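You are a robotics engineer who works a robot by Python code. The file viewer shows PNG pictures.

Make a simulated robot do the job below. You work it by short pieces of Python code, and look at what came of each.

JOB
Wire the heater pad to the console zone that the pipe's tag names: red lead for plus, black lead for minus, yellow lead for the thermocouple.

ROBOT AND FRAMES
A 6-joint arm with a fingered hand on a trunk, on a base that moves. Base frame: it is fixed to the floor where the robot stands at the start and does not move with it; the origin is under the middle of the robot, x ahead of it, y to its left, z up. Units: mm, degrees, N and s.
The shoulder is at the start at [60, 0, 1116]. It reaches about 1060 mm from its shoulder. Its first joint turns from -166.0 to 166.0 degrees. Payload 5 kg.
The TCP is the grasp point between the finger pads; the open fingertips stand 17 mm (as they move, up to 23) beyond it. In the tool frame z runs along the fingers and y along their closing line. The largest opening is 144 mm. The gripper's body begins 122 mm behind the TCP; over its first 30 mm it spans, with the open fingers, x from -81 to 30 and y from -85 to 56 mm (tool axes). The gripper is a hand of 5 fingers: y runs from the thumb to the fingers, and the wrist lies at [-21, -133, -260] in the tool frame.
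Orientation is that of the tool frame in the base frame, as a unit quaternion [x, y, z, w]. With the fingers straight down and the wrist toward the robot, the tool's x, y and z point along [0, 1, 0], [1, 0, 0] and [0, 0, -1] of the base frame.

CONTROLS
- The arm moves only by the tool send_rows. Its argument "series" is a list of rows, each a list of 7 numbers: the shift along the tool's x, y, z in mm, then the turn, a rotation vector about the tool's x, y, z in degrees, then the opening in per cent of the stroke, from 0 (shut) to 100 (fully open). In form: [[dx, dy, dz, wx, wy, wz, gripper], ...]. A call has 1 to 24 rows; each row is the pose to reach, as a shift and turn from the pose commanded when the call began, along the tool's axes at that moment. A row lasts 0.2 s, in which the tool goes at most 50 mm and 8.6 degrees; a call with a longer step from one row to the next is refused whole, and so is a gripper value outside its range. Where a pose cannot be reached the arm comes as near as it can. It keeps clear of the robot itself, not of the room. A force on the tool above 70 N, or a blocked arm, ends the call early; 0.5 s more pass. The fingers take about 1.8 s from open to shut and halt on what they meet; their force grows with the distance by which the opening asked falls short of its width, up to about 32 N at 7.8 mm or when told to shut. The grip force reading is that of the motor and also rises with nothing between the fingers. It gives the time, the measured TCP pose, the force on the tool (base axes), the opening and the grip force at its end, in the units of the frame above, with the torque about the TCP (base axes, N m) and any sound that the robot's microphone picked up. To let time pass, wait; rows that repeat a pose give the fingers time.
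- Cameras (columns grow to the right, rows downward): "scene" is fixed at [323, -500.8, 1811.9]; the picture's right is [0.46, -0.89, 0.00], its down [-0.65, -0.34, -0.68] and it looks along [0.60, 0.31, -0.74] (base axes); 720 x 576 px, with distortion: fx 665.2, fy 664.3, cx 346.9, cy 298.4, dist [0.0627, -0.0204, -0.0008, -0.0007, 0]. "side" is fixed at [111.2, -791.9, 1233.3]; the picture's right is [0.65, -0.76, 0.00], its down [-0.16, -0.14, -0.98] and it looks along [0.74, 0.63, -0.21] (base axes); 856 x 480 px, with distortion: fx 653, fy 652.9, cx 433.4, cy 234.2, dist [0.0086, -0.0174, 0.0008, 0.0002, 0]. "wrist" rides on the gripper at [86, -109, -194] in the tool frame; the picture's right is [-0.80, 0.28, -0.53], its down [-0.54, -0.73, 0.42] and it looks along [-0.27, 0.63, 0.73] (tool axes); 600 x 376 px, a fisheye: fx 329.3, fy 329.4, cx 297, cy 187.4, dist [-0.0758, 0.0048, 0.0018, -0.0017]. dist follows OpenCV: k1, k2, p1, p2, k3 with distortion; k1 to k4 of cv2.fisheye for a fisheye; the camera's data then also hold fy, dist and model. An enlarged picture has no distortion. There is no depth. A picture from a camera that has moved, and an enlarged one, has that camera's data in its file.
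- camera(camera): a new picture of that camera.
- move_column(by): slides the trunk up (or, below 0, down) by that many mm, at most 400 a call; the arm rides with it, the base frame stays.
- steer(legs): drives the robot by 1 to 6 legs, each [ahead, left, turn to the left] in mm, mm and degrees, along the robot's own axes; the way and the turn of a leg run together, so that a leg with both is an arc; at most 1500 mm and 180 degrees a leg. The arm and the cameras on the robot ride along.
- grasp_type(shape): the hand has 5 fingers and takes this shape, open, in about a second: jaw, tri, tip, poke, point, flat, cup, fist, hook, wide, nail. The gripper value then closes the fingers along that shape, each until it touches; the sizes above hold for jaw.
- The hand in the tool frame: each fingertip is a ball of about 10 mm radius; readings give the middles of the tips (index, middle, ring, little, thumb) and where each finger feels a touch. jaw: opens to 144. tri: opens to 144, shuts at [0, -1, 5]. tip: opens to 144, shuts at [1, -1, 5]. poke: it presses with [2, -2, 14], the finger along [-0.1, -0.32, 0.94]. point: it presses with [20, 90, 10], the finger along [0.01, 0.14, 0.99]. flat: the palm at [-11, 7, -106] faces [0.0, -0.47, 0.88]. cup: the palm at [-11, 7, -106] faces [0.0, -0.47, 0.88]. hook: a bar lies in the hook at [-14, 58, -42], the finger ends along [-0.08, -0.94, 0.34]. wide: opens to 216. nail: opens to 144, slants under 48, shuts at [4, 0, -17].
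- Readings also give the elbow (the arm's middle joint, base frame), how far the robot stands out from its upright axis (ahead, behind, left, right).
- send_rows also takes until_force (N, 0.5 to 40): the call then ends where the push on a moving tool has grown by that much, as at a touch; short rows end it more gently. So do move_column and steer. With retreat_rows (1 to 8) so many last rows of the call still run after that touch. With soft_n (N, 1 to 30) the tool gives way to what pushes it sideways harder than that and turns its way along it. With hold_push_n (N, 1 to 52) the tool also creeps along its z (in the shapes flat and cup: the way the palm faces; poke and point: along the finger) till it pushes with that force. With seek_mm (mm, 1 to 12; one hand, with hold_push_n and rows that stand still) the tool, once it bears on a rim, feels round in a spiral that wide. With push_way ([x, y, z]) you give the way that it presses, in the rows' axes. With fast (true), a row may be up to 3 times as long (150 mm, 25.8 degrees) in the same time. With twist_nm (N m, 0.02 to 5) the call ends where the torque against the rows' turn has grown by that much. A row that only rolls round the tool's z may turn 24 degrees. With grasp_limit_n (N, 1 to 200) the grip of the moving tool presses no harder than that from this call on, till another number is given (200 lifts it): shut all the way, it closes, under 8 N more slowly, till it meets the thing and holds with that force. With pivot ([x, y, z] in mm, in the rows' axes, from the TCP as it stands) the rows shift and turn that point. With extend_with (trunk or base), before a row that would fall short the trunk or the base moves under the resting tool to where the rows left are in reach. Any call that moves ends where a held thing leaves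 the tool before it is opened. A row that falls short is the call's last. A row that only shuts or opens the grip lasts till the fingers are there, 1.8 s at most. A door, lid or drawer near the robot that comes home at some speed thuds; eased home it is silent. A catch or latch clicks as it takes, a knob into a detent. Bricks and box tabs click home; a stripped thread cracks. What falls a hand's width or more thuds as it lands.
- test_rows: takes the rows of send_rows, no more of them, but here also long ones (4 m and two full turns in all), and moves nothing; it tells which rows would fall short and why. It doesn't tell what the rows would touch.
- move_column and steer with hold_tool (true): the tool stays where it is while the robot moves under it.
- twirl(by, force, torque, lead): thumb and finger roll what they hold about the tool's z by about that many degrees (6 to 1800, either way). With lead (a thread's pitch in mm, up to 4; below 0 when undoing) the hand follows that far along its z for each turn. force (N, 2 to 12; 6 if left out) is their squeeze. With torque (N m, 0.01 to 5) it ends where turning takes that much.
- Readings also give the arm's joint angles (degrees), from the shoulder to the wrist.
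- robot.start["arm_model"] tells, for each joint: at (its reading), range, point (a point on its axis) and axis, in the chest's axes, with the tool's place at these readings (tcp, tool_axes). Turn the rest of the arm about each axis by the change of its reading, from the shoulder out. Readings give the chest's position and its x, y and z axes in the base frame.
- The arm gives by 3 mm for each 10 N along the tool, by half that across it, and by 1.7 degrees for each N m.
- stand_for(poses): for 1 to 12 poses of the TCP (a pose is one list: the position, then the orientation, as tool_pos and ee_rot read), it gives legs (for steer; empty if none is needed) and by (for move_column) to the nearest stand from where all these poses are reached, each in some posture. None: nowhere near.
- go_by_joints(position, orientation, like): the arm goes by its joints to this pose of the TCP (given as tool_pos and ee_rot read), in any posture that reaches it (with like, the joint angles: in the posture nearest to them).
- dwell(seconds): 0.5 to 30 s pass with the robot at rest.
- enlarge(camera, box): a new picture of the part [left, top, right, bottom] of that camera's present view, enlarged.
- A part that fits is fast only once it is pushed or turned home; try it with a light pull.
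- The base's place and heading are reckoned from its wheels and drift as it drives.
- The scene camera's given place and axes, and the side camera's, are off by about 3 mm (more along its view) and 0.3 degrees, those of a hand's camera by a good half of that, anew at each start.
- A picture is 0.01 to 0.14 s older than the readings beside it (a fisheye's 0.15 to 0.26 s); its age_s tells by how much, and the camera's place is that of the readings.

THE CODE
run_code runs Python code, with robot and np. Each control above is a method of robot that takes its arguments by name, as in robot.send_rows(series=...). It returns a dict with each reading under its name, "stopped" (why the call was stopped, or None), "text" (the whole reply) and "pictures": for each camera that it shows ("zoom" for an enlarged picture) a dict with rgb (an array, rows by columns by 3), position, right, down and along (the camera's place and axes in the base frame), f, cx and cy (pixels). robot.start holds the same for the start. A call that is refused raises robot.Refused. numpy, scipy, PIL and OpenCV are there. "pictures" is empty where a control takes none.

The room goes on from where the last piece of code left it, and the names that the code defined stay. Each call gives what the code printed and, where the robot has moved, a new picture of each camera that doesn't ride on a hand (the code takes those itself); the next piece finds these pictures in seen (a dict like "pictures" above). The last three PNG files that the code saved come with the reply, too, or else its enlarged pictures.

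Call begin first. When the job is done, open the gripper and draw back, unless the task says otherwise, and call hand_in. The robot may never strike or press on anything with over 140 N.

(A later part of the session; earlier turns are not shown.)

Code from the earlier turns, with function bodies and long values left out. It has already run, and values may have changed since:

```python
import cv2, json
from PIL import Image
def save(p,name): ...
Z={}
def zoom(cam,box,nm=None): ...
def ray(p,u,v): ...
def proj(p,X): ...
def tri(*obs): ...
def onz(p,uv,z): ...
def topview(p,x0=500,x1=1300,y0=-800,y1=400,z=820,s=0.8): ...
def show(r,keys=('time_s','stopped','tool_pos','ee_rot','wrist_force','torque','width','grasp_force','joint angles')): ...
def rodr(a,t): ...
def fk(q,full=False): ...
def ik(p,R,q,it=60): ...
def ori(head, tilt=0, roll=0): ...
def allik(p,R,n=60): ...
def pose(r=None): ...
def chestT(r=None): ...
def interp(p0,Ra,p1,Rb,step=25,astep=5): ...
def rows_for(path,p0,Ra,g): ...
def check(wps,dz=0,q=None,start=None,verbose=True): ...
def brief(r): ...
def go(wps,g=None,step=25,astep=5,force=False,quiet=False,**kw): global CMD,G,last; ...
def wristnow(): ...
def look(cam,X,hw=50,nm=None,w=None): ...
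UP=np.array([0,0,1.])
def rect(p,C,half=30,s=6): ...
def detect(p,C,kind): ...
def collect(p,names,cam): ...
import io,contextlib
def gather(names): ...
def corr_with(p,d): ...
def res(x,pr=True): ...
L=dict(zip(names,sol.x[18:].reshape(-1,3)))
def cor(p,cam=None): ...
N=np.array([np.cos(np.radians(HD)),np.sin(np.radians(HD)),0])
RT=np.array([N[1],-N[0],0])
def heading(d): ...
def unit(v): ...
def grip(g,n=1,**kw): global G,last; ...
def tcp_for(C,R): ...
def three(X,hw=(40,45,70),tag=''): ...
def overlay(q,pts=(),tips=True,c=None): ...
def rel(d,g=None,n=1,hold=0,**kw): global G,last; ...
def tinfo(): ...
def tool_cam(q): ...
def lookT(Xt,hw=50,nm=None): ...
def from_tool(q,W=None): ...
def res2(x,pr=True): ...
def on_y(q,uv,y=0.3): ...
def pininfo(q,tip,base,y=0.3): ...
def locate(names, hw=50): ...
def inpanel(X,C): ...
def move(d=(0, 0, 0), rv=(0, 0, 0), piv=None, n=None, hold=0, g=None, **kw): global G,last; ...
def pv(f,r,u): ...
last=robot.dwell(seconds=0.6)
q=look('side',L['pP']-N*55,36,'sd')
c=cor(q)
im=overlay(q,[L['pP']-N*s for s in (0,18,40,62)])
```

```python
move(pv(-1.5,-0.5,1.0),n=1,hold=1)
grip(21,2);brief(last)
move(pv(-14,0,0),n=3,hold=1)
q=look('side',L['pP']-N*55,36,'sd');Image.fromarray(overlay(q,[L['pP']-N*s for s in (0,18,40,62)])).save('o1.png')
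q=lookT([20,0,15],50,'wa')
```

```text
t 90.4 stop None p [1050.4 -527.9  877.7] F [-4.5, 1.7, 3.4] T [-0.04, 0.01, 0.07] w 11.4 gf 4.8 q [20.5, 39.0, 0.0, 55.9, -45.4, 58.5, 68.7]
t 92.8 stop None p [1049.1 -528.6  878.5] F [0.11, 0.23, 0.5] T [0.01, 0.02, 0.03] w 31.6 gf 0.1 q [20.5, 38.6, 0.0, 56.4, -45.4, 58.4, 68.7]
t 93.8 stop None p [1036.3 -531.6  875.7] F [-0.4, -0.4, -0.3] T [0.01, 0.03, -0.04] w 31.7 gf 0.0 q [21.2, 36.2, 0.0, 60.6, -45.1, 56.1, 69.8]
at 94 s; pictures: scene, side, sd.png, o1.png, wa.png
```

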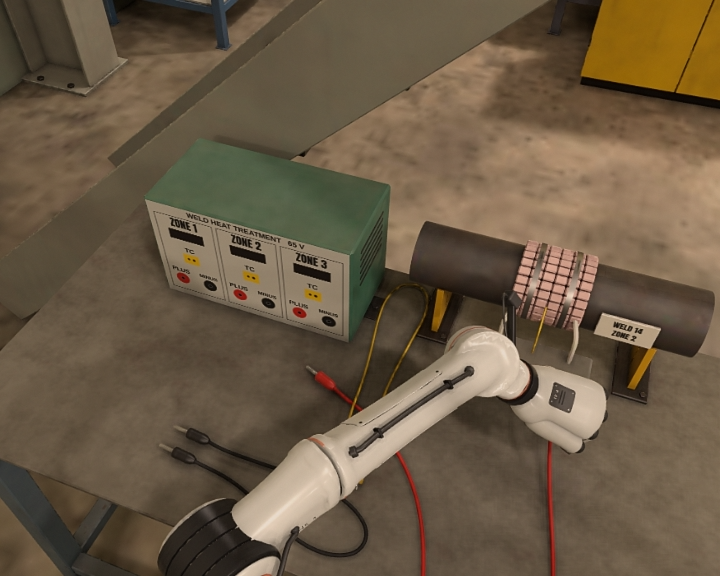

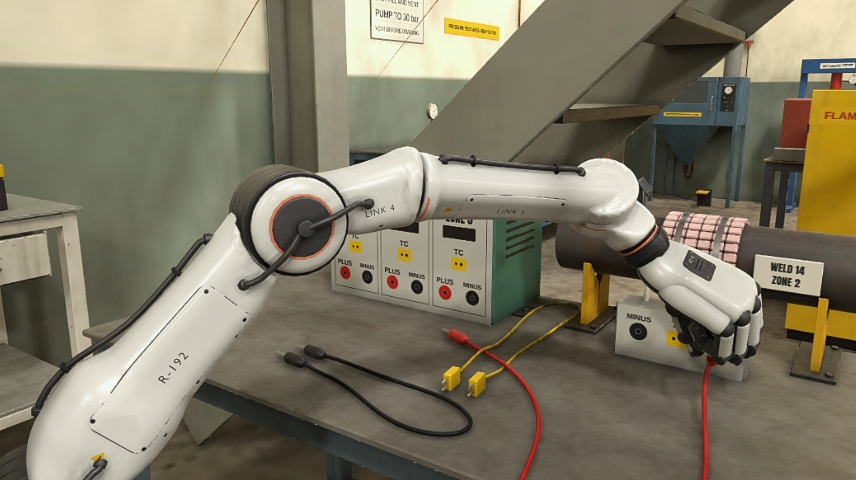

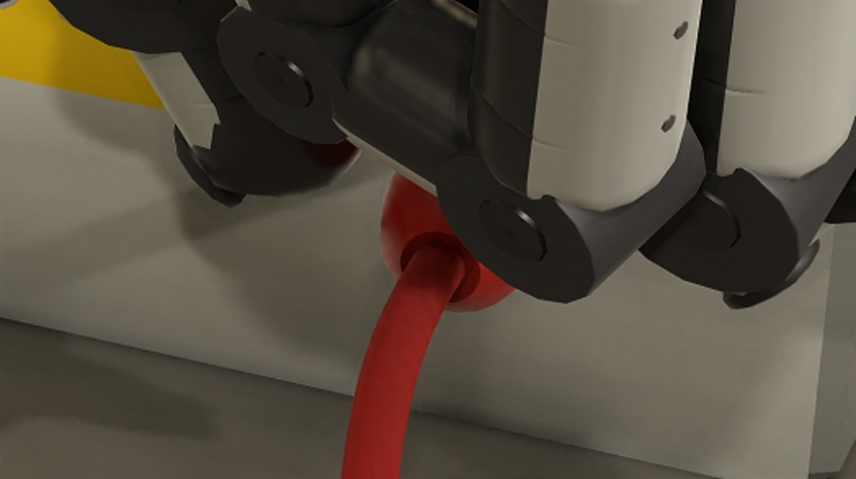

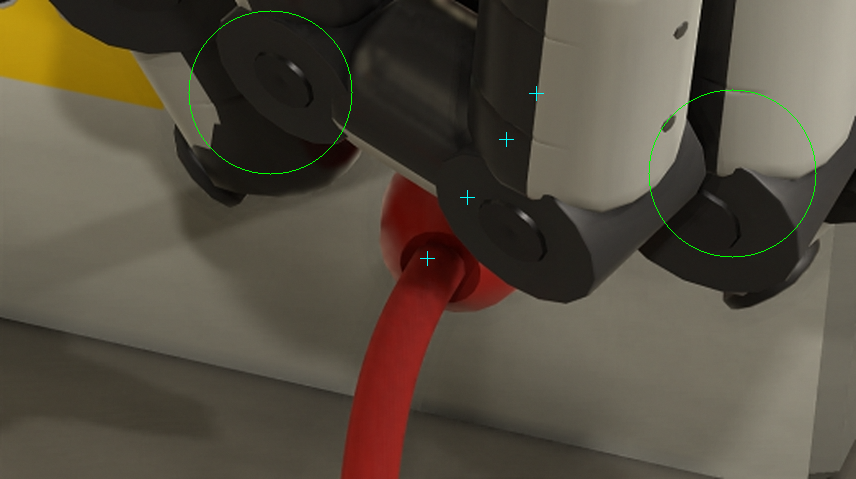

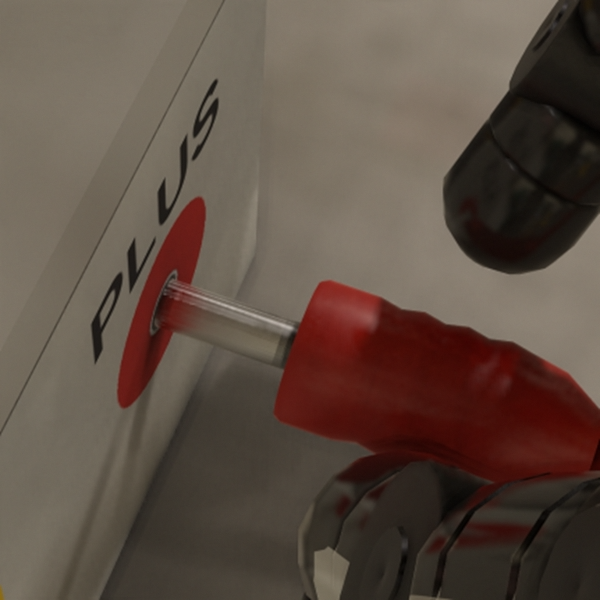

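```python
move(pv(0,-2.5,-10),n=3,hold=1)
grip(0,4,grasp_limit_n=200);brief(last);tinfo()
q=look('side',L['pP']-N*55,36,'sd');Image.fromarray(overlay(q,[L['pP']-N*s for s in (0,18,40,62)])).save('o1.png')
q=lookT([20,0,15],50,'wa')
```

```text
t 94.6 stop None p [1035.8 -527.4  865. ] F [0.0, 0.2, -0.5] T [0.0, 0.05, -0.01] w 31.7 gf 0.0 q [20.9, 36.0, 0.0, 62.4, -45.5, 54.6, 71.7]
t 96.8 stop None p [1034.6 -528.4  864.7] F [-0.07, -0.43, 0.03] T [-0.04, 0.03, -0.03] w 14.0 gf 31.6 q [21.0, 36.0, 0.0, 62.5, -45.6, 54.7, 71.7]
tips [2.3, 16.4, 5.3] [-0.3, -17.0, 3.2] touch [[1.7, 9.5, 3.9], None, None, None, [0.8, -8.9, 2.4]]
at 97 s; pictures: scene, side, sd.png, o1.png, wa.png
```

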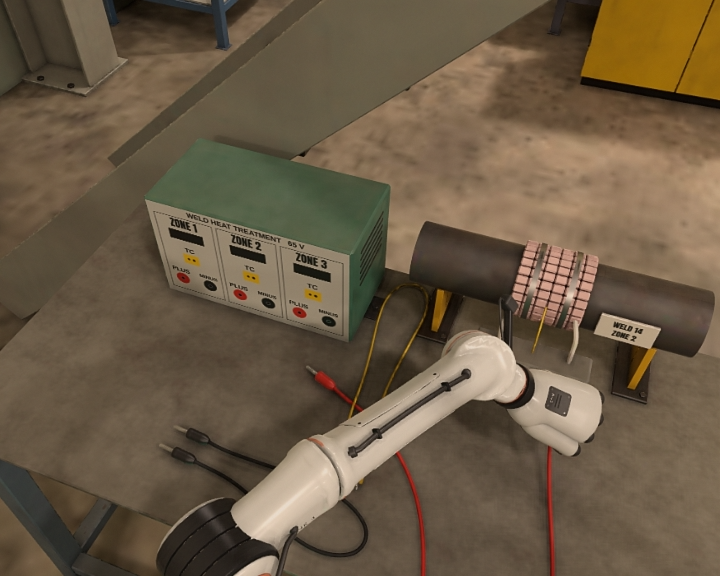

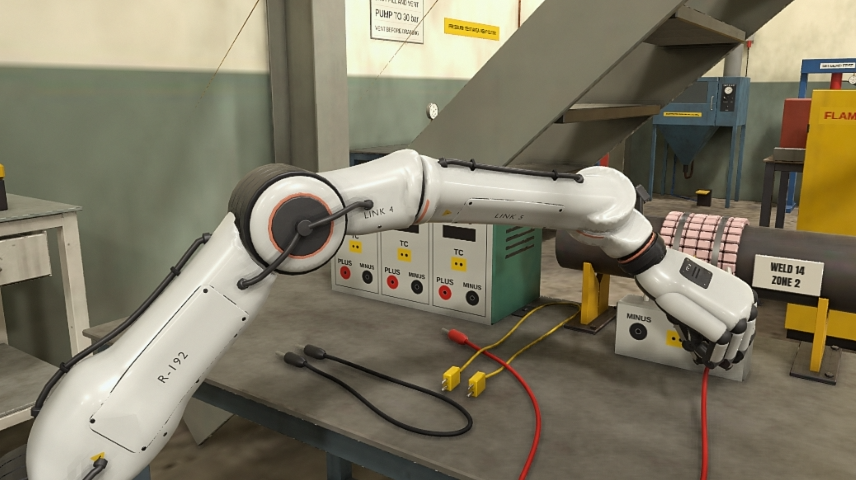

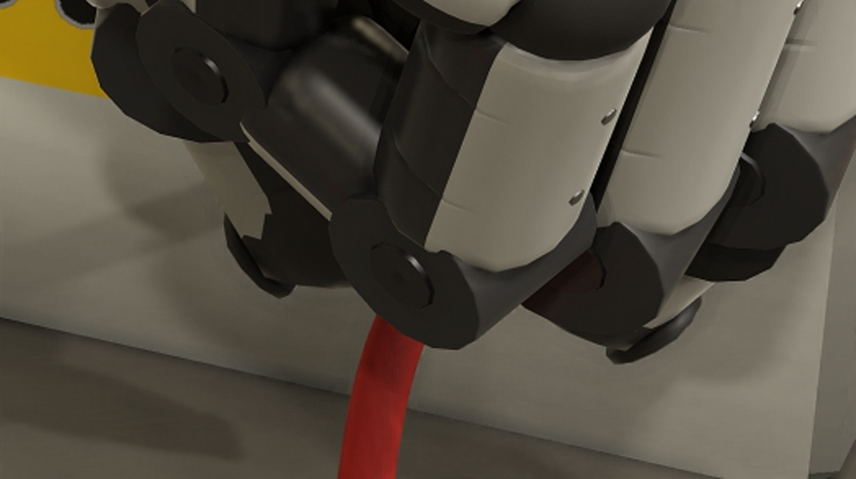

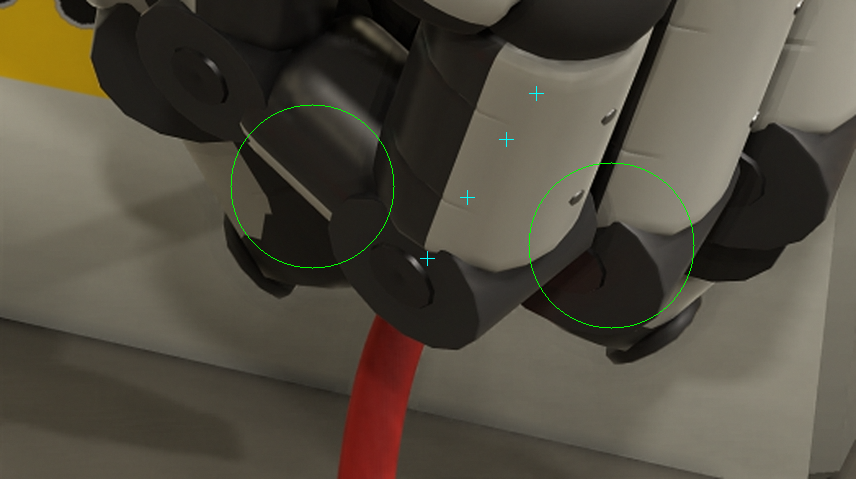

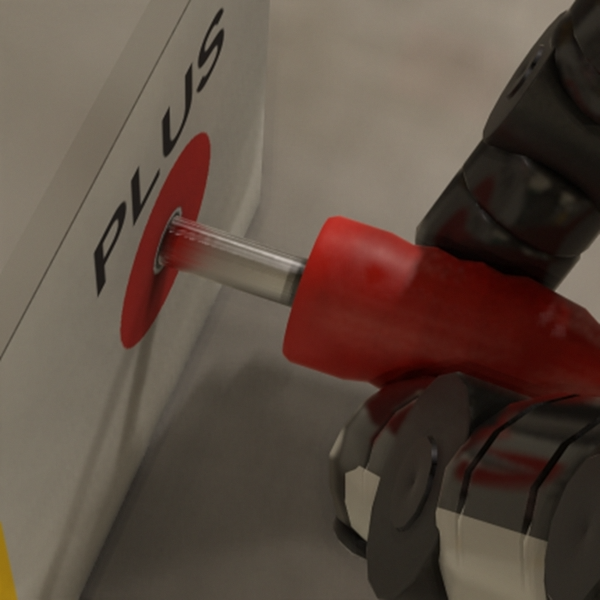

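```python
def extra(r):
    for l in r['text'].split('\n'):
        if any(s in l.lower() for s in('sound','click','heard','thud','microphone')): print('   >>',l)
def Fp(r=None):
    r=r or last;F=np.array(r.get('mean force',r['wrist_force']));return np.array([F@N,F@RT,F[2]])
def push(steps,d=3,cap=28,C=None):
    for k in range(steps):
        with contextlib.redirect_stdout(io.StringIO()): move(pv(d,0,0),n=3,hold=2)
        print(inpanel(pose()[0],C),'F',Fp(),'gf',last['grasp_force'],'w',last['width'],last['stopped']);extra(last)
        if -Fp()[0]>cap or last['stopped'] or last['grasp_force']<10: break
move(pv(0,0,1),n=1)
push(7,C=L['pP'])
q=lookT([20,0,15],50,'wa')
```

```text
t 97.3 stop None p [1034.7 -528.3  865.1] F [-2.4, -0.7, 0.3] T [0.02, 0.02, -0.09] w 14.0 gf 32.1 q [20.9, 36.0, 0.0, 62.4, -45.6, 54.8, 71.6]
[-42.9    1.81   3.52] F [-6.9   0.95 -0.58] gf 32.2 w 13.6 None
[-39.21   1.11   3.22] F [-5.12  1.8  -1.01] gf 31.5 w 13.6 None
[-37.99   1.04   2.82] F [-11.15  -1.49  -0.93] gf 31.9 w 13.5 None
[-37.11   3.14   2.32] F [-16.82  -2.57  -0.68] gf 31.9 w 13.0 None
[-34.49   0.31   2.22] F [-17.74  -2.71  -2.22] gf 32.8 w 13.8 None
[-30.27   0.37   2.02] F [-19.18  -2.96  -0.9 ] gf 31.7 w 13.8 None
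[-29.33   0.97   1.92] F [-22.84  -3.99  -2.94] gf 32.1 w 13.8 None
at 105 s; pictures: scene, side, wa.png
```

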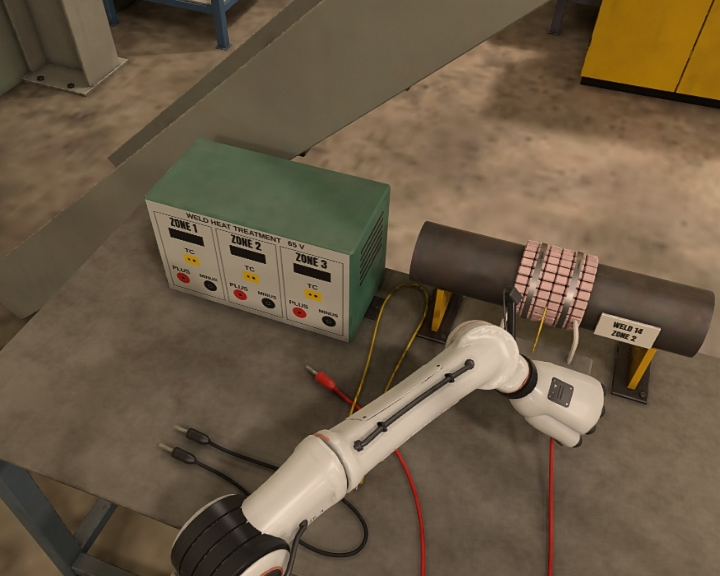

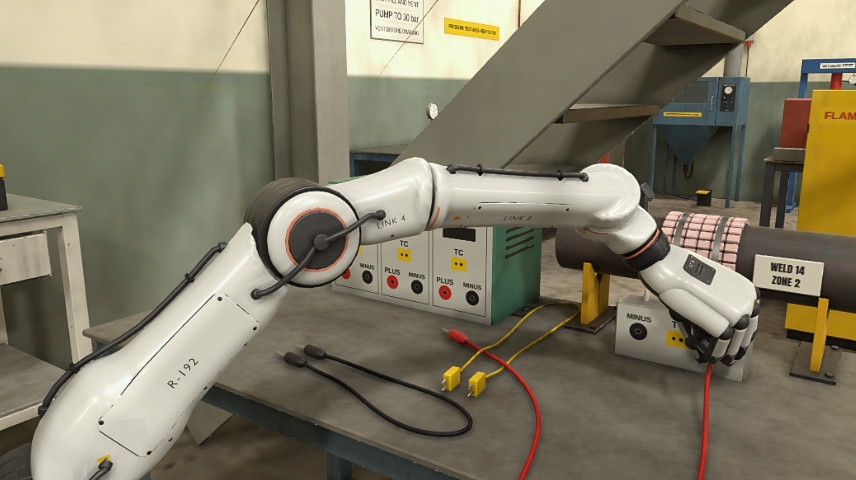

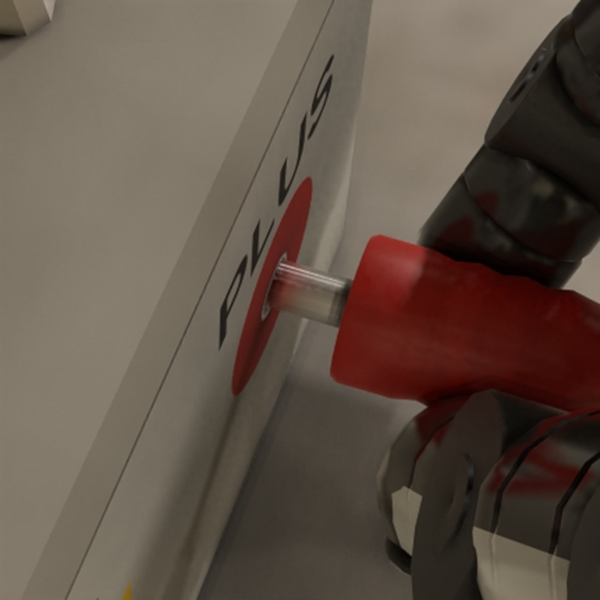

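```python
def push(steps,d=3,cap=28,C=None):
    for k in range(steps):
        F=Fp();lat=np.clip(F[1:]*0.2,-.8,.8)
        with contextlib.redirect_stdout(io.StringIO()): move(pv(d,lat[0],lat[1]),n=3,hold=2)
        print(inpanel(pose()[0],C),'F',Fp(),'gf',last['grasp_force'],'w',last['width'],last['stopped']);extra(last)
        if -Fp()[0]>cap or last['stopped'] or last['grasp_force']<10: break
push(5,C=L['pP'],cap=36);tinfo()
q=lookT([20,0,15],50,'wa')
```

```text
[-27.58   1.46   2.42] F [-26.35  -3.34  -1.46] gf 32.1 w 13.8 None
[-21.7    0.19   1.52] F [-17.63  -1.27  -1.84] gf 32.0 w 13.8 None
[-18.43   0.65   0.02] F [-16.34   0.25  -0.05] gf 32.5 w 13.9 None
   >> heard: snap
[-17.65  -0.07   1.42] F [-22.29  -1.76   0.79] gf 31.6 w 13.8 None
[-16.52   0.65   1.32] F [-27.99  -1.87  -0.11] gf 31.7 w 13.8 None
tips [0.6, 15.3, 4.6] [-8.6, -15.8, 1.5] touch [[3.1, 9.0, 4.1], None, None, None, [-6.6, -8.2, -0.2]]
at 110 s; pictures: scene, side, wa.png
```

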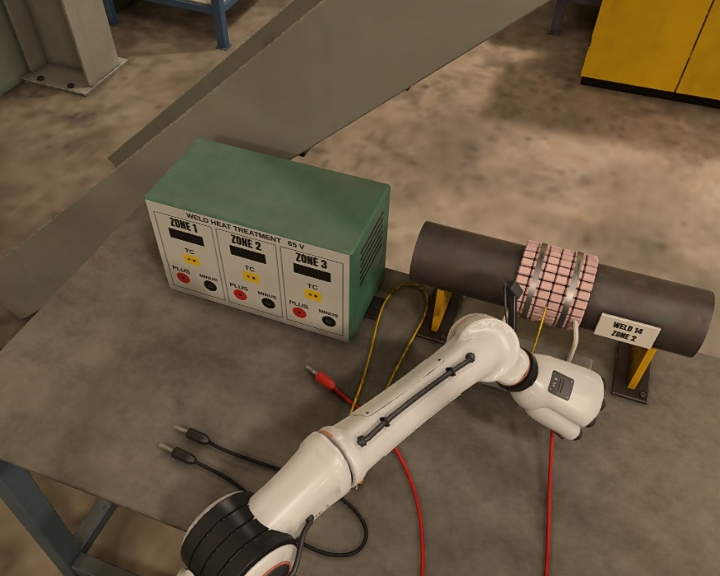

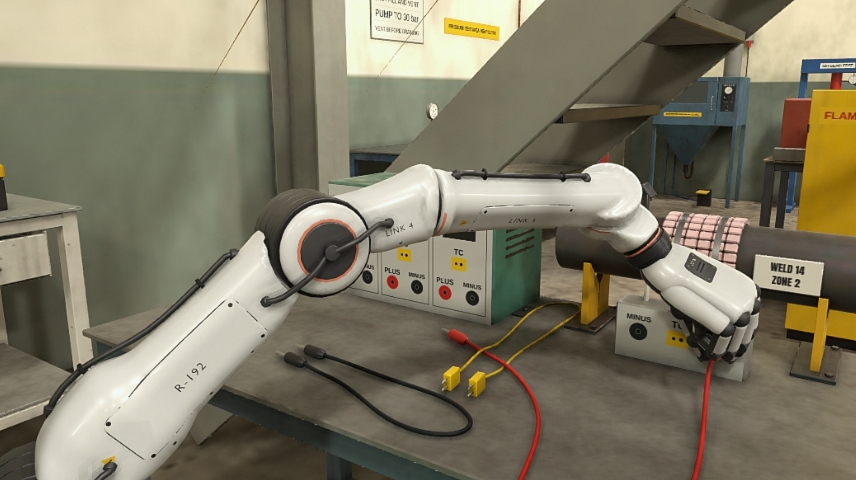

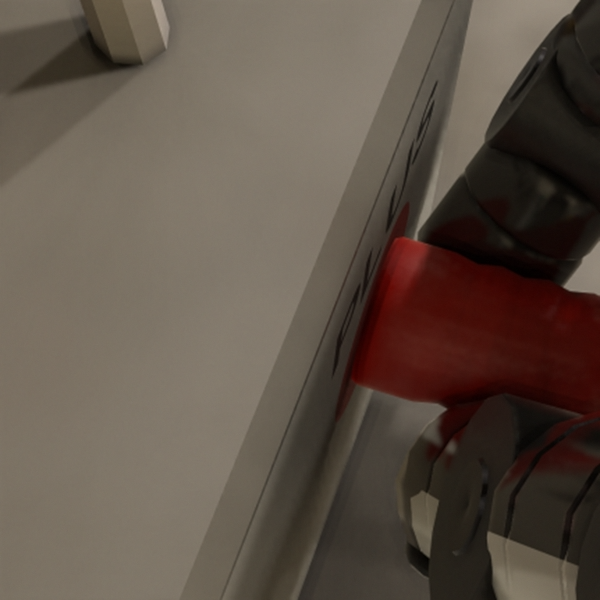

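```python
def pulltest(C,lim=4,maxn=14):
    for k in range(maxn):
        d=-3 if Fp()[0]<-8 else -1.5
        with contextlib.redirect_stdout(io.StringIO()): move(pv(d,0,0),n=2,hold=2)
        print(inpanel(pose()[0],C),'F',Fp(),'gf',last['grasp_force']);extra(last)
        if Fp()[0]>lim: break
pulltest(L['pP'])
q=lookT([20,0,15],50,'wa')
move(pv(1.5,0,0),n=1)
grip(21,2);brief(last);extra(last)
move(pv(-15,0,45),n=5)
move(pv(-60,0,30),n=5)
q=look('wrist',L['pP']-N*20,60,'wb');q=look('side',L['pP']-N*20,50,'sd')
```

```text
[-16.83   0.72   1.22] F [-22.16  -2.13  -0.13] gf 31.6
[-18.52  -1.37   0.72] F [-13.82   1.53   0.16] gf 32.5
[-19.59  -0.79   1.42] F [-7.77  2.61 -0.62] gf 31.7
[-19.97  -0.93   1.52] F [-4.09  2.71 -1.45] gf 32.3
[-18.9   -0.61   0.72] F [ 0.63  4.09 -0.1 ] gf 31.8
[-21.12  -0.55   1.12] F [ 2.08  3.69 -0.14] gf 31.8
[-21.51  -0.69   1.12] F [6.87 5.09 0.49] gf 32.5
t 117.1 stop None p [1058.  -525.2  863.9] F [3.9, -3.1, -0.3] T [-0.02, -0.02, -0.19] w 13.7 gf 32.3 q [20.0, 40.3, 0.0, 55.5, -46.0, 57.9, 70.3]
t 120.1 stop None p [1058.5 -526.   862.6] F [-0.92, -0.33, -0.58] T [-0.01, -0.02, -0.02] w 30.1 gf 0.1 q [19.9, 40.7, 0.0, 55.0, -46.5, 58.5, 70.7]
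t 121.6 stop None p [1044.8 -524.7  911.5] F [0.2, -0.2, 0.0] T [0.03, 0.02, 0.02] w 30.2 gf 0.0 q [20.5, 37.7, 0.0, 53.0, -44.9, 62.8, 64.5]
t 123.0 stop None p [ 984.2 -530.9  940.1] F [0.9, 1.6, -0.5] T [0.01, 0.0, -0.01] w 30.2 gf 0.0 q [23.2, 26.5, 0.0, 66.5, -42.7, 58.8, 64.1]
at 123 s; pictures: scene, side, wa.png, wb.png, sd.png
```

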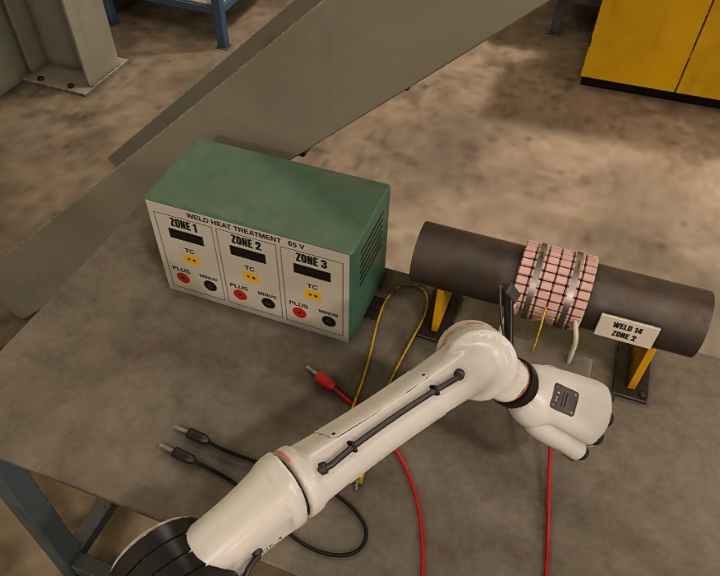

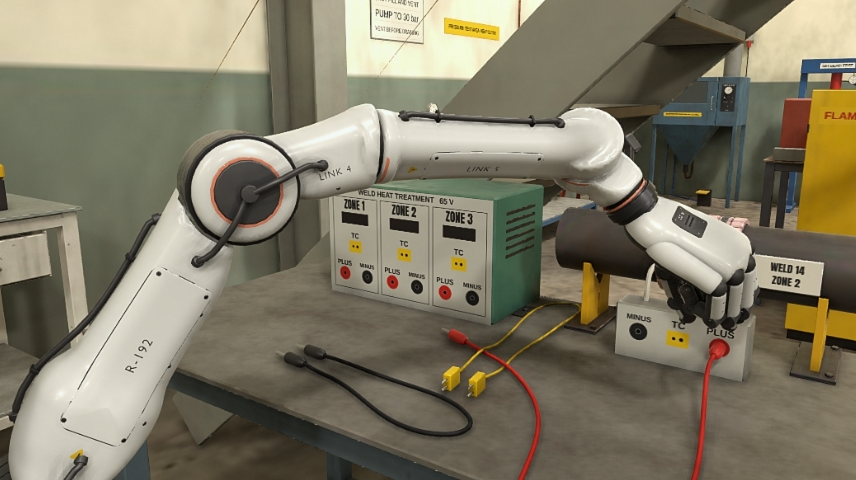

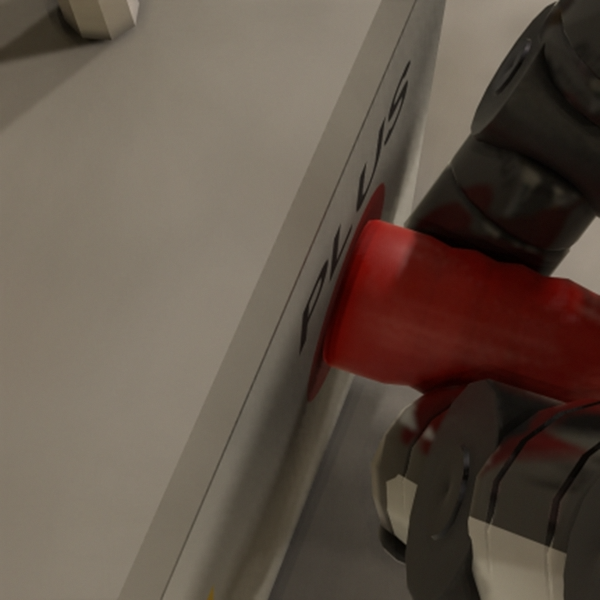

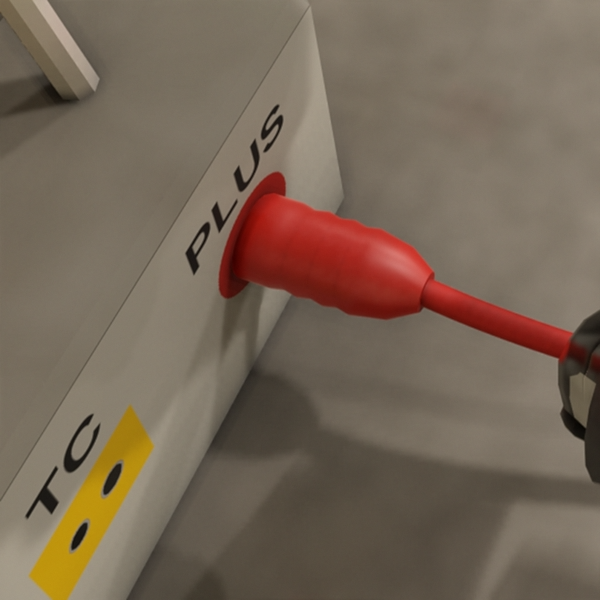

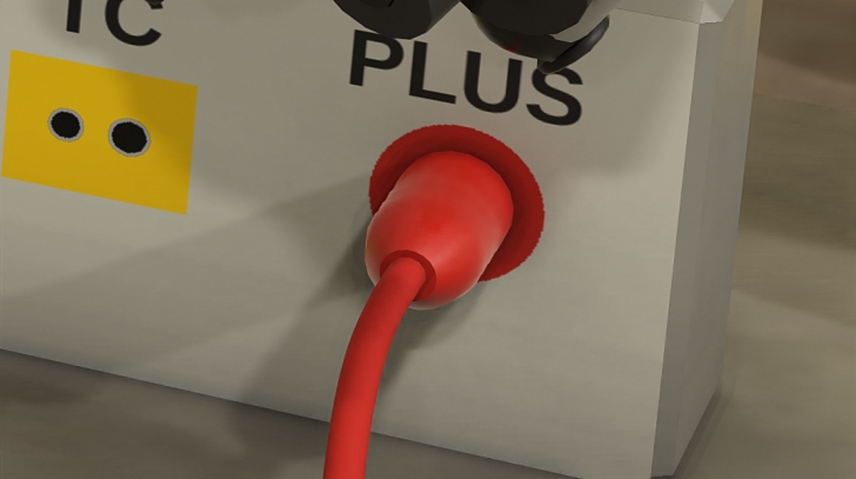

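```python
go([([880,-520,1000],ori(20,20)),([760,-480,1100],ori(60,0))])
w=wristnow();w['cam']='wrist';save(w,'w.png')
Image.fromarray(topview(cor(w),400,1300,-1000,300,820,0.8)).save('top.png')
```

```text
t 126.2 stop None p [ 758.7 -481.8 1099.5] F [0.3, -0.2, -0.2] T [-0.01, 0.05, -0.02] w 30.2 gf 0.1 q [36.2, 2.5, 0.0, 70.2, -19.8, 83.2, -30.6]
at 126 s; pictures: scene, side, w.png, top.png
```

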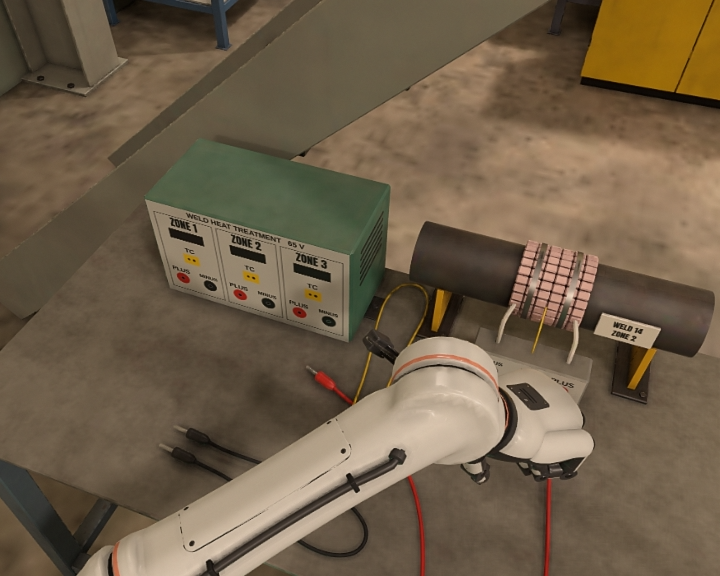

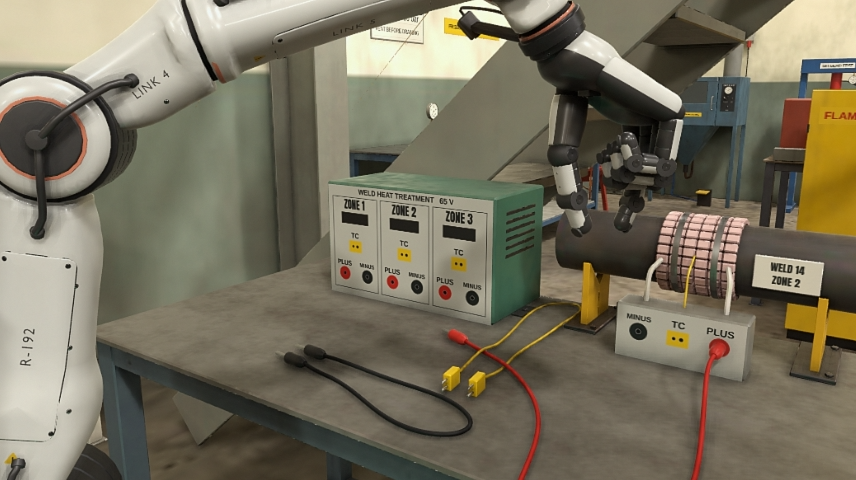

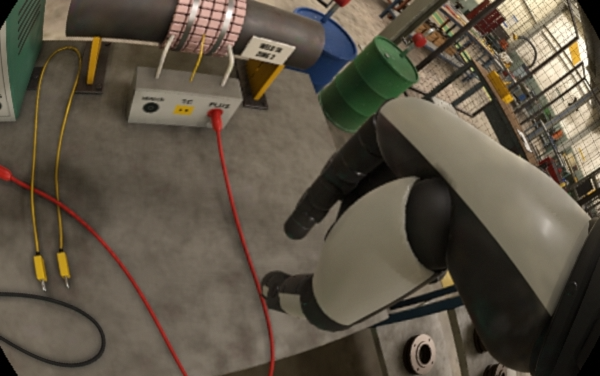

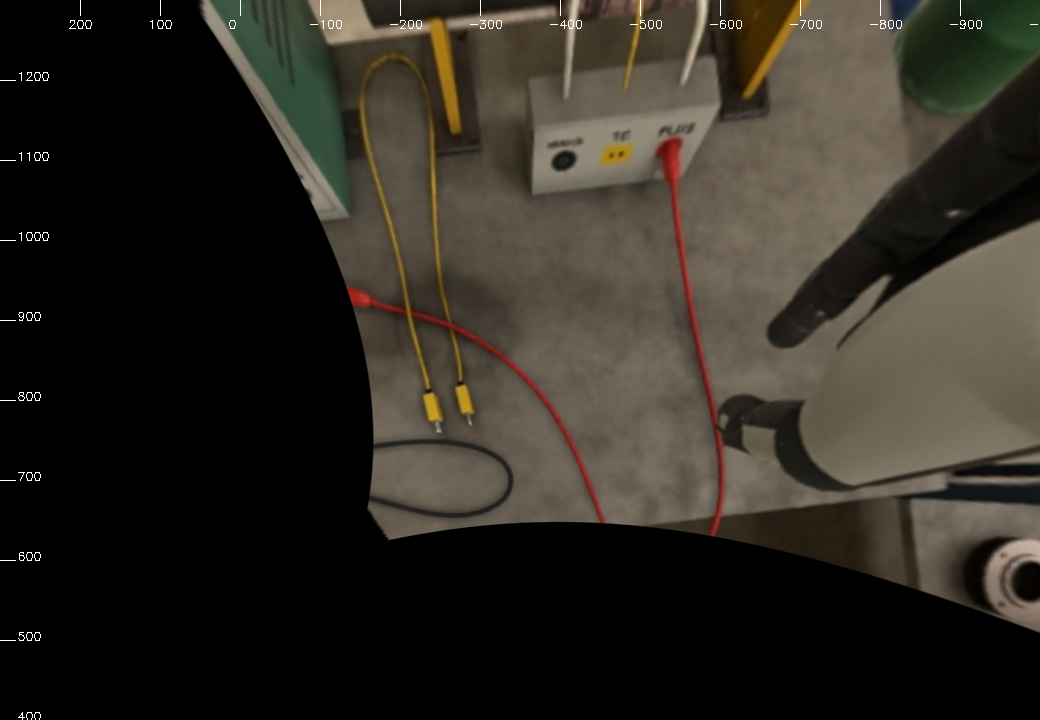

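```python
E=cor(Z['e'],'scene');Dd=cor(Z['d'],'side')
Y={}
for n,a,b in [('y1 tip top',(183,385),(246,302)),('y1 tip bot',(182,418),(245,360)),('y1 top rear',(252,131),(358,176)),('y1 top front',(206,287),(287,236)),('y2 tip top',(419,445),(453,347)),('y2 tip bot',(416,476),(453,407)),('y2 top rear',(485,184),(558,218)),('y2 top front',(443,342),(491,281))]:
    Y[n],e=tri((E,a),(Dd,b));print(n,Y[n],e)
for k in('y1','y2'): print(k,heading(Y[k+' top front']-Y[k+' top rear']),heading(Y[k+' tip top']-Y[k+' top rear']))
mmpx=(Y['y1 top front']-E['position'])@E['along']/E['f'];print('mm/px scene',mmpx,'thick',np.hypot(244-168,290-277)*mmpx)
mm2=(Y['y1 top front']-Dd['position'])@Dd['along']/Dd['f'];print('mm/px side',mm2)
print(np.linalg.norm(Y['y1 top front']-Y['y2 top front']))
def box_edges(C,h,dims,R=None):
    a=np.array([np.cos(np.radians(h)),np.sin(np.radians(h)),0]);l=np.cross(UP,a)
    V=[C+a*dims[0]*i/2+l*dims[1]*j/2+UP*dims[2]*k/2 for i in(-1,1) for j in(-1,1) for k in(-1,1)]
    return [(V[i],V[j]) for i in range(8) for j in range(i) if bin(i^j).count('1')==1]
def drawE(im,c,Es,col=(0,255,255)):
    for A,B in Es:
        cv2.line(im,tuple(np.round(proj(c,A)*8).astype(int)),tuple(np.round(proj(c,B)*8).astype(int)),col,1,cv2.LINE_AA,3)
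    return im
YC={k:(Y[k+' top front']+Y[k+' top rear'])/2-[0,0,13] for k in('y1','y2')};print(YC)
for q,c,nm in((Z['e'],E,'o1'),(Z['d'],Dd,'o2')):
    im=q['rgb'].copy()
    for k in YC: drawE(im,c,box_edges(YC[k],193.5,(34,14,26)))
    Image.fromarray(im).save(nm+'.png')
```

```text
y1 tip top [ 763.96 -251.75  836.16] [0.35 0.35]
y1 tip bot [ 763.67 -251.7   825.29] [0.26 0.26]
y1 top rear [ 807.32 -241.85  842.38] [0.02 0.02]
y1 top front [ 778.43 -248.69  842.61] [0.02 0.02]
y2 tip top [ 772.23 -290.83  836.78] [0.27 0.27]
y2 tip bot [ 772.47 -290.59  825.47] [0.08 0.08]
y2 top rear [ 816.44 -280.52  842.38] [0.28 0.28]
y2 top front [ 787.58 -287.3   842.47] [0.27 0.27]
y1 -166.68301317060192 -167.13569935258926
y2 -166.77340462156707 -166.86478733250115
mm/px scene 0.16396231232895547 thick 12.642121617553498
mm/px side 0.17704137028892306
39.680673897006535
{'y1': array([ 792.87, -245.27,  829.5 ]), 'y2': array([ 802.01, -283.91,  829.42])}
at 126 s; pictures: o1.png, o2.png
```

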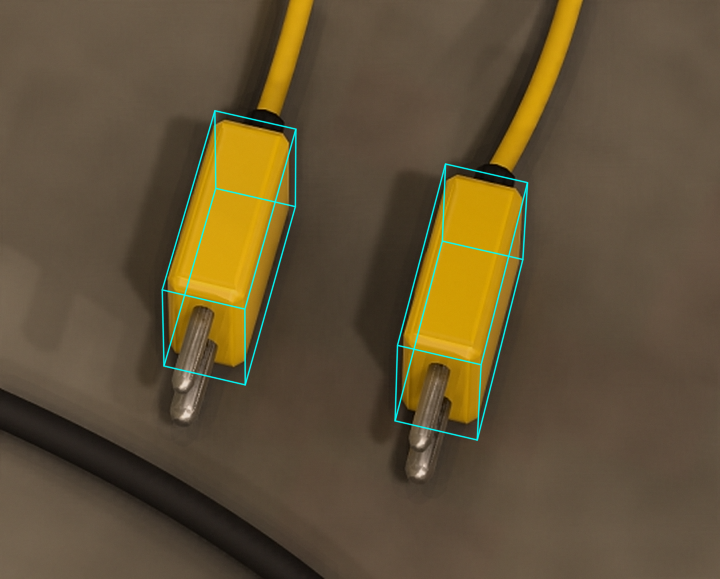

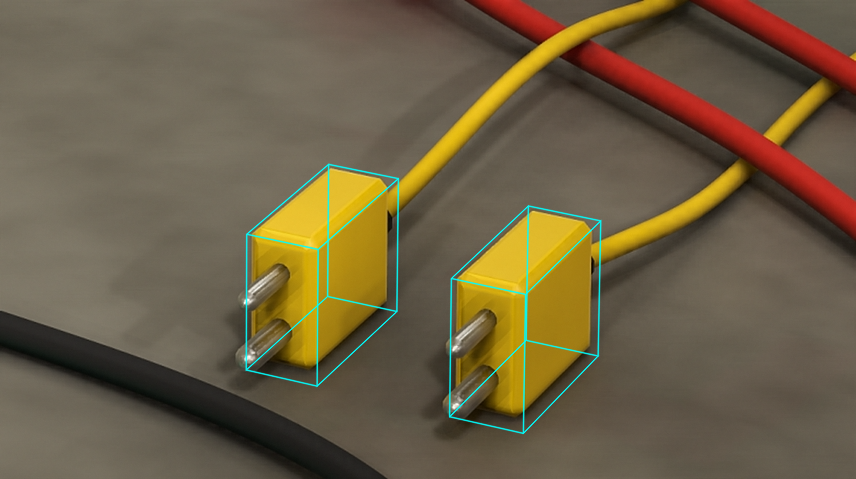

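```python
ZT=817.3
for k in YC: YC[k][2]=830
Ry=ori(13.2,0);ry=Ry[:,1].copy()
go([([800,-330,950],Ry)],g=75)
grip(75,3);print(last['fingertips'],last['width'])
th=np.array(last['fingertips'][4])
Bt=YC['y2']-ry*16.5;Bt[2]=ZT+29
go([(Bt+[0,0,18]-Ry@th,Ry)],step=15)
last=robot.dwell(seconds=0.5)
qs=three(YC['y2']+[0,15,15],hw=(40,45,70))
for q,nm in zip(qs,('o1','o2','o3')):
    im=overlay(q);c=cor(q)
    for k in YC: drawE(im,c,box_edges(YC[k],193.2,(33,12.7,25.4)))
    Image.fromarray(im).save(nm+'.png')
```

```text
t 128.7 stop None p [ 800.5 -329.7  949.8] F [0.2, -0.5, -0.8] T [0.03, 0.01, 0.0] w 110.1 gf 0.0 q [3.7, 2.8, 0.0, 91.0, -63.4, 91.7, 51.2]
[[-0.2, 64.2, 5.7], [-11.5, -5.4, -66.5], [-35.4, -10.0, -77.7], [-51.3, -12.2, -88.6], [0.6, -65.2, 3.7]] 110.1
t 131.0 stop None p [ 812.4 -331.3  867.4] F [-0.5, 0.0, -0.4] T [0.0, -0.05, 0.0] w 110.1 gf 0.0 q [3.5, 5.6, 0.0, 99.3, -61.6, 80.6, 62.6]
at 131 s; pictures: scene, side, o1.png, o2.png, o3.png
```

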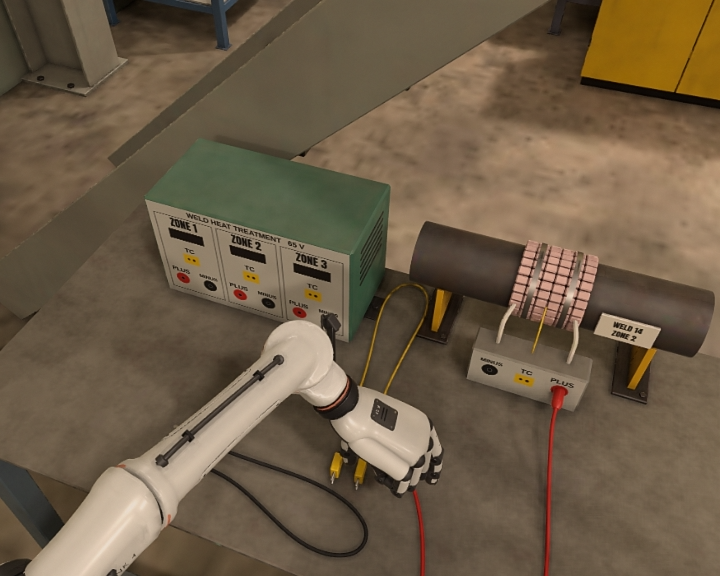

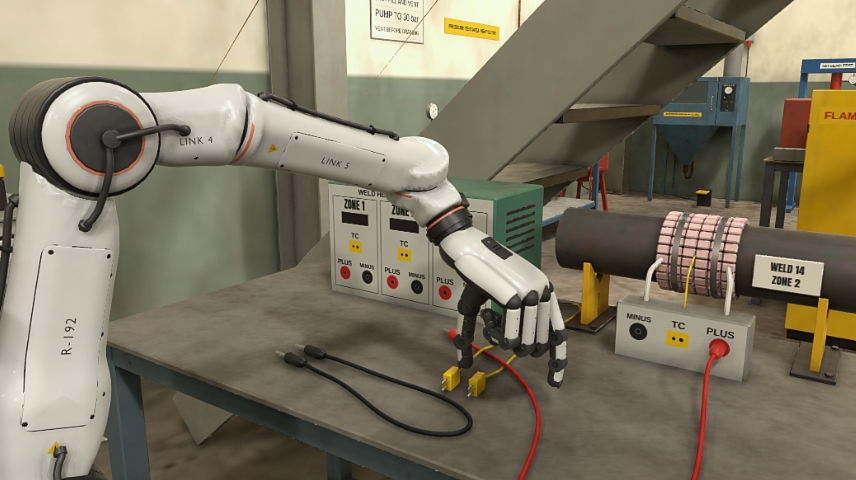

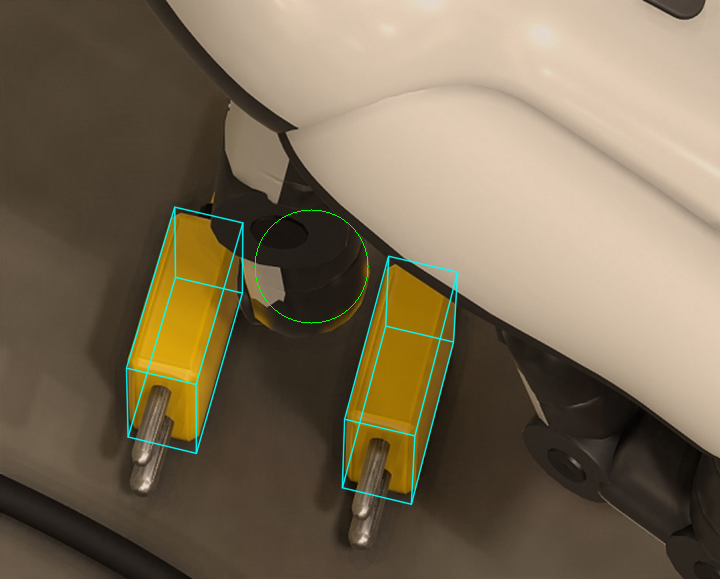

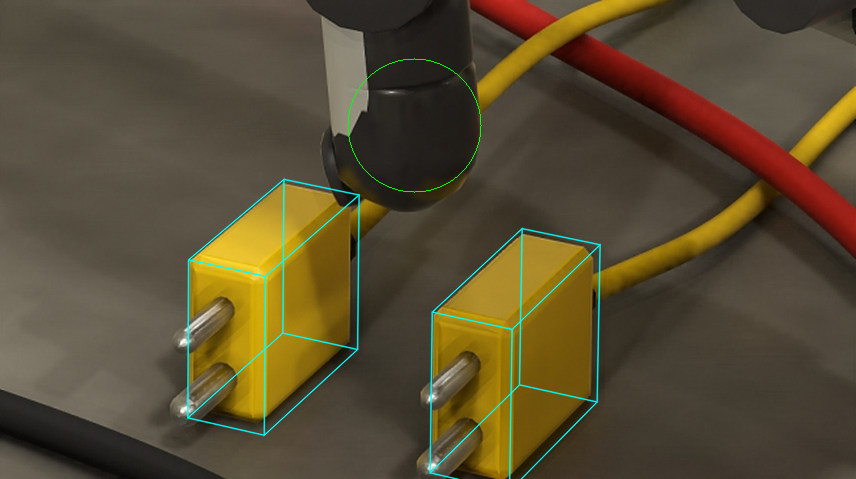

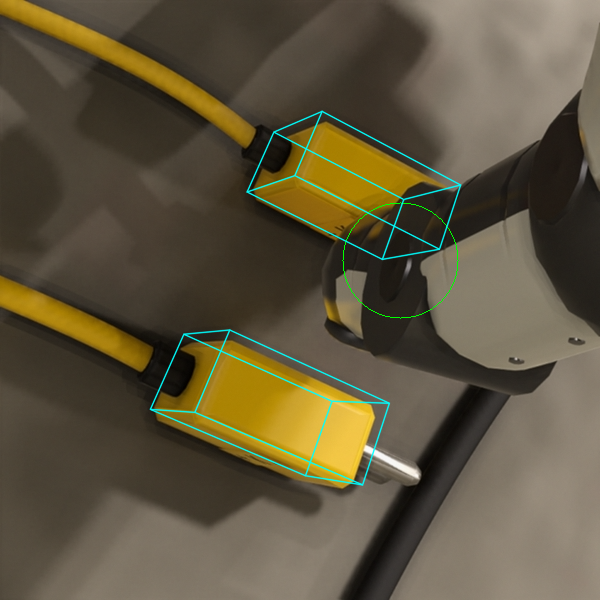

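```python
move(ry*1.5+[0,0,-16.5],n=5,hold=1)
q=look('side',YC['y2']+[0,5,5],45,'o1')
move(ry*17+[0,0,1.5],n=8,hold=3);extra(last)
q=look('side',YC['y2']+[0,0,5],45,'o2')
q=look('scene',YC['y2']+[0,0,5],45,'o3')
```

```text
t 132.9 stop None p [ 813.3 -333.   852.5] F [0.2, 0.8, 0.0] T [0.0, -0.01, -0.02] w 110.1 gf 0.0 q [3.7, 6.4, 0.0, 100.6, -61.4, 78.5, 64.7]
t 135.1 stop None p [ 814.5 -347.5  854.8] F [-0.03, 0.0, 0.26] T [0.0, -0.02, 0.01] w 110.1 gf 0.1 q [5.6, 7.0, 0.0, 99.7, -60.8, 77.3, 63.4]
at 135 s; pictures: scene, side, o1.png, o2.png, o3.png
```

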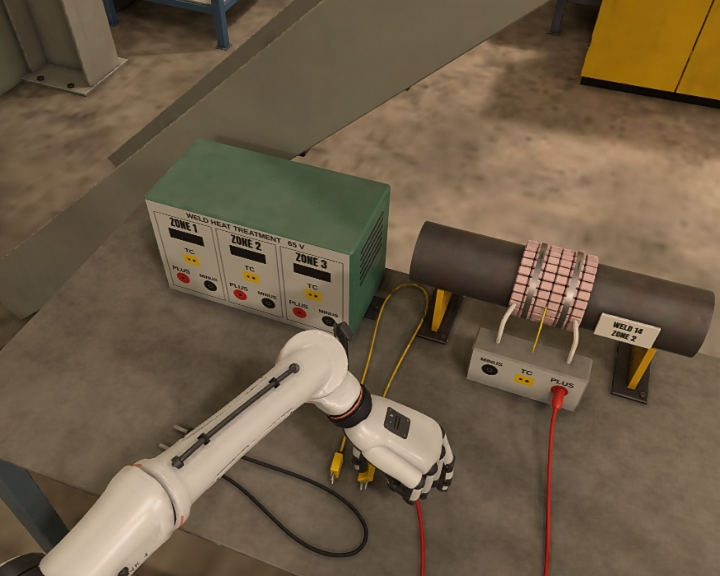

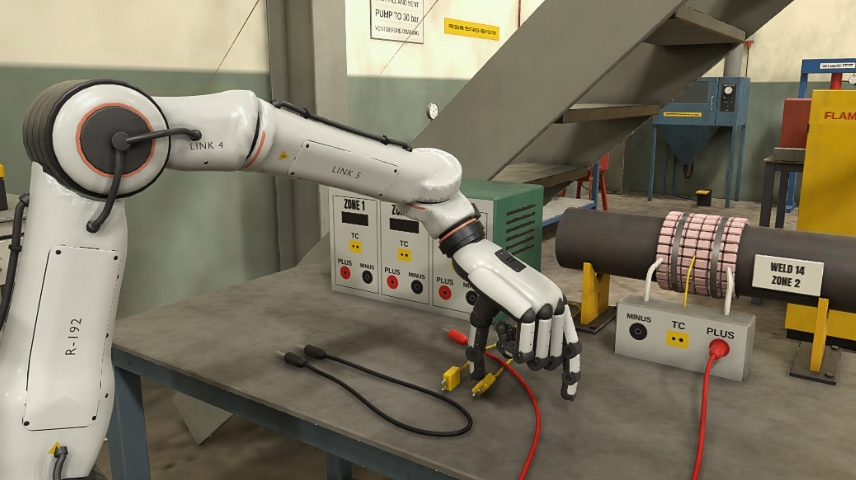

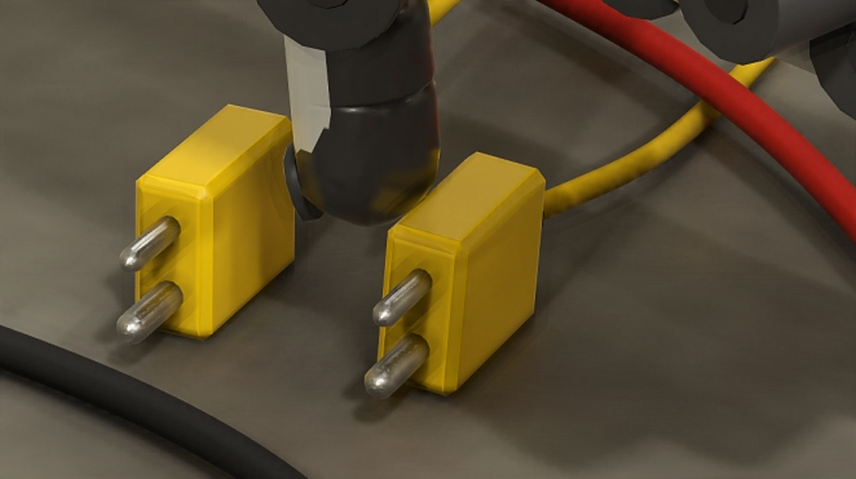

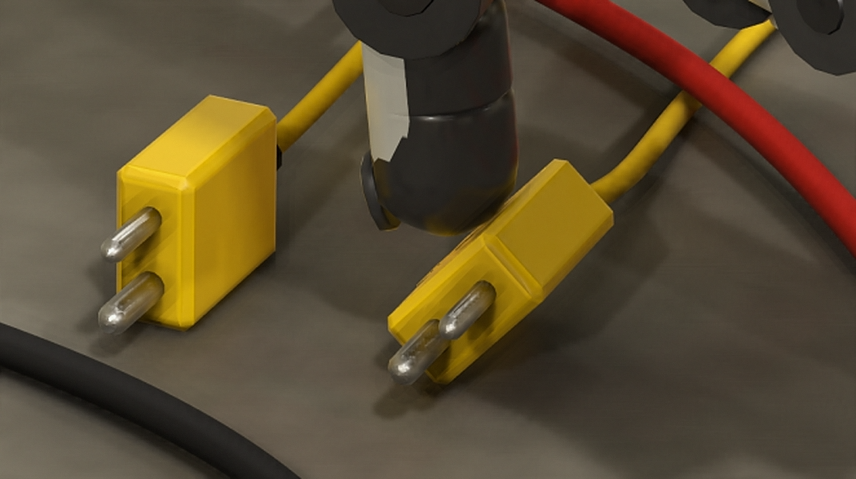

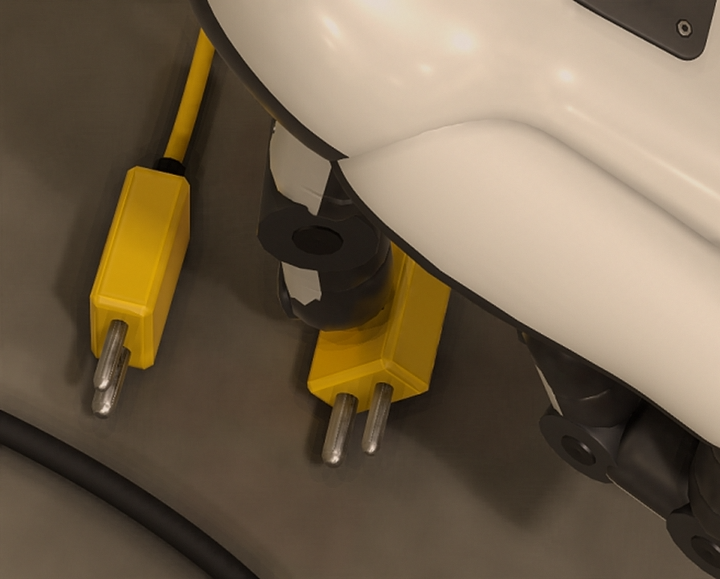

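```python
move(ry*9+[0,0,-4],n=6,hold=3,until_force=3);extra(last)
q=look('side',YC['y2']+[0,0,5],45,'o1')
move([0,0,14],n=4,hold=3)
last=robot.dwell(seconds=1.5)
q=look('side',YC['y2']+[0,0,5],45,'o2')
```

```text
t 137.1 stop None p [ 818.4 -357.8  849.7] F [-0.28, -0.17, 0.17] T [0.0, 0.01, 0.0] w 110.1 gf 0.1 q [6.5, 7.6, 0.0, 99.5, -60.5, 76.1, 63.3]
t 138.6 stop None p [ 818.4 -356.7  865.3] F [-0.14, -0.22, 0.0] T [0.03, -0.01, 0.02] w 110.1 gf 0.1 q [6.5, 7.2, 0.0, 98.1, -60.6, 78.0, 61.4]
at 140 s; pictures: scene, side, o1.png, o2.png
```

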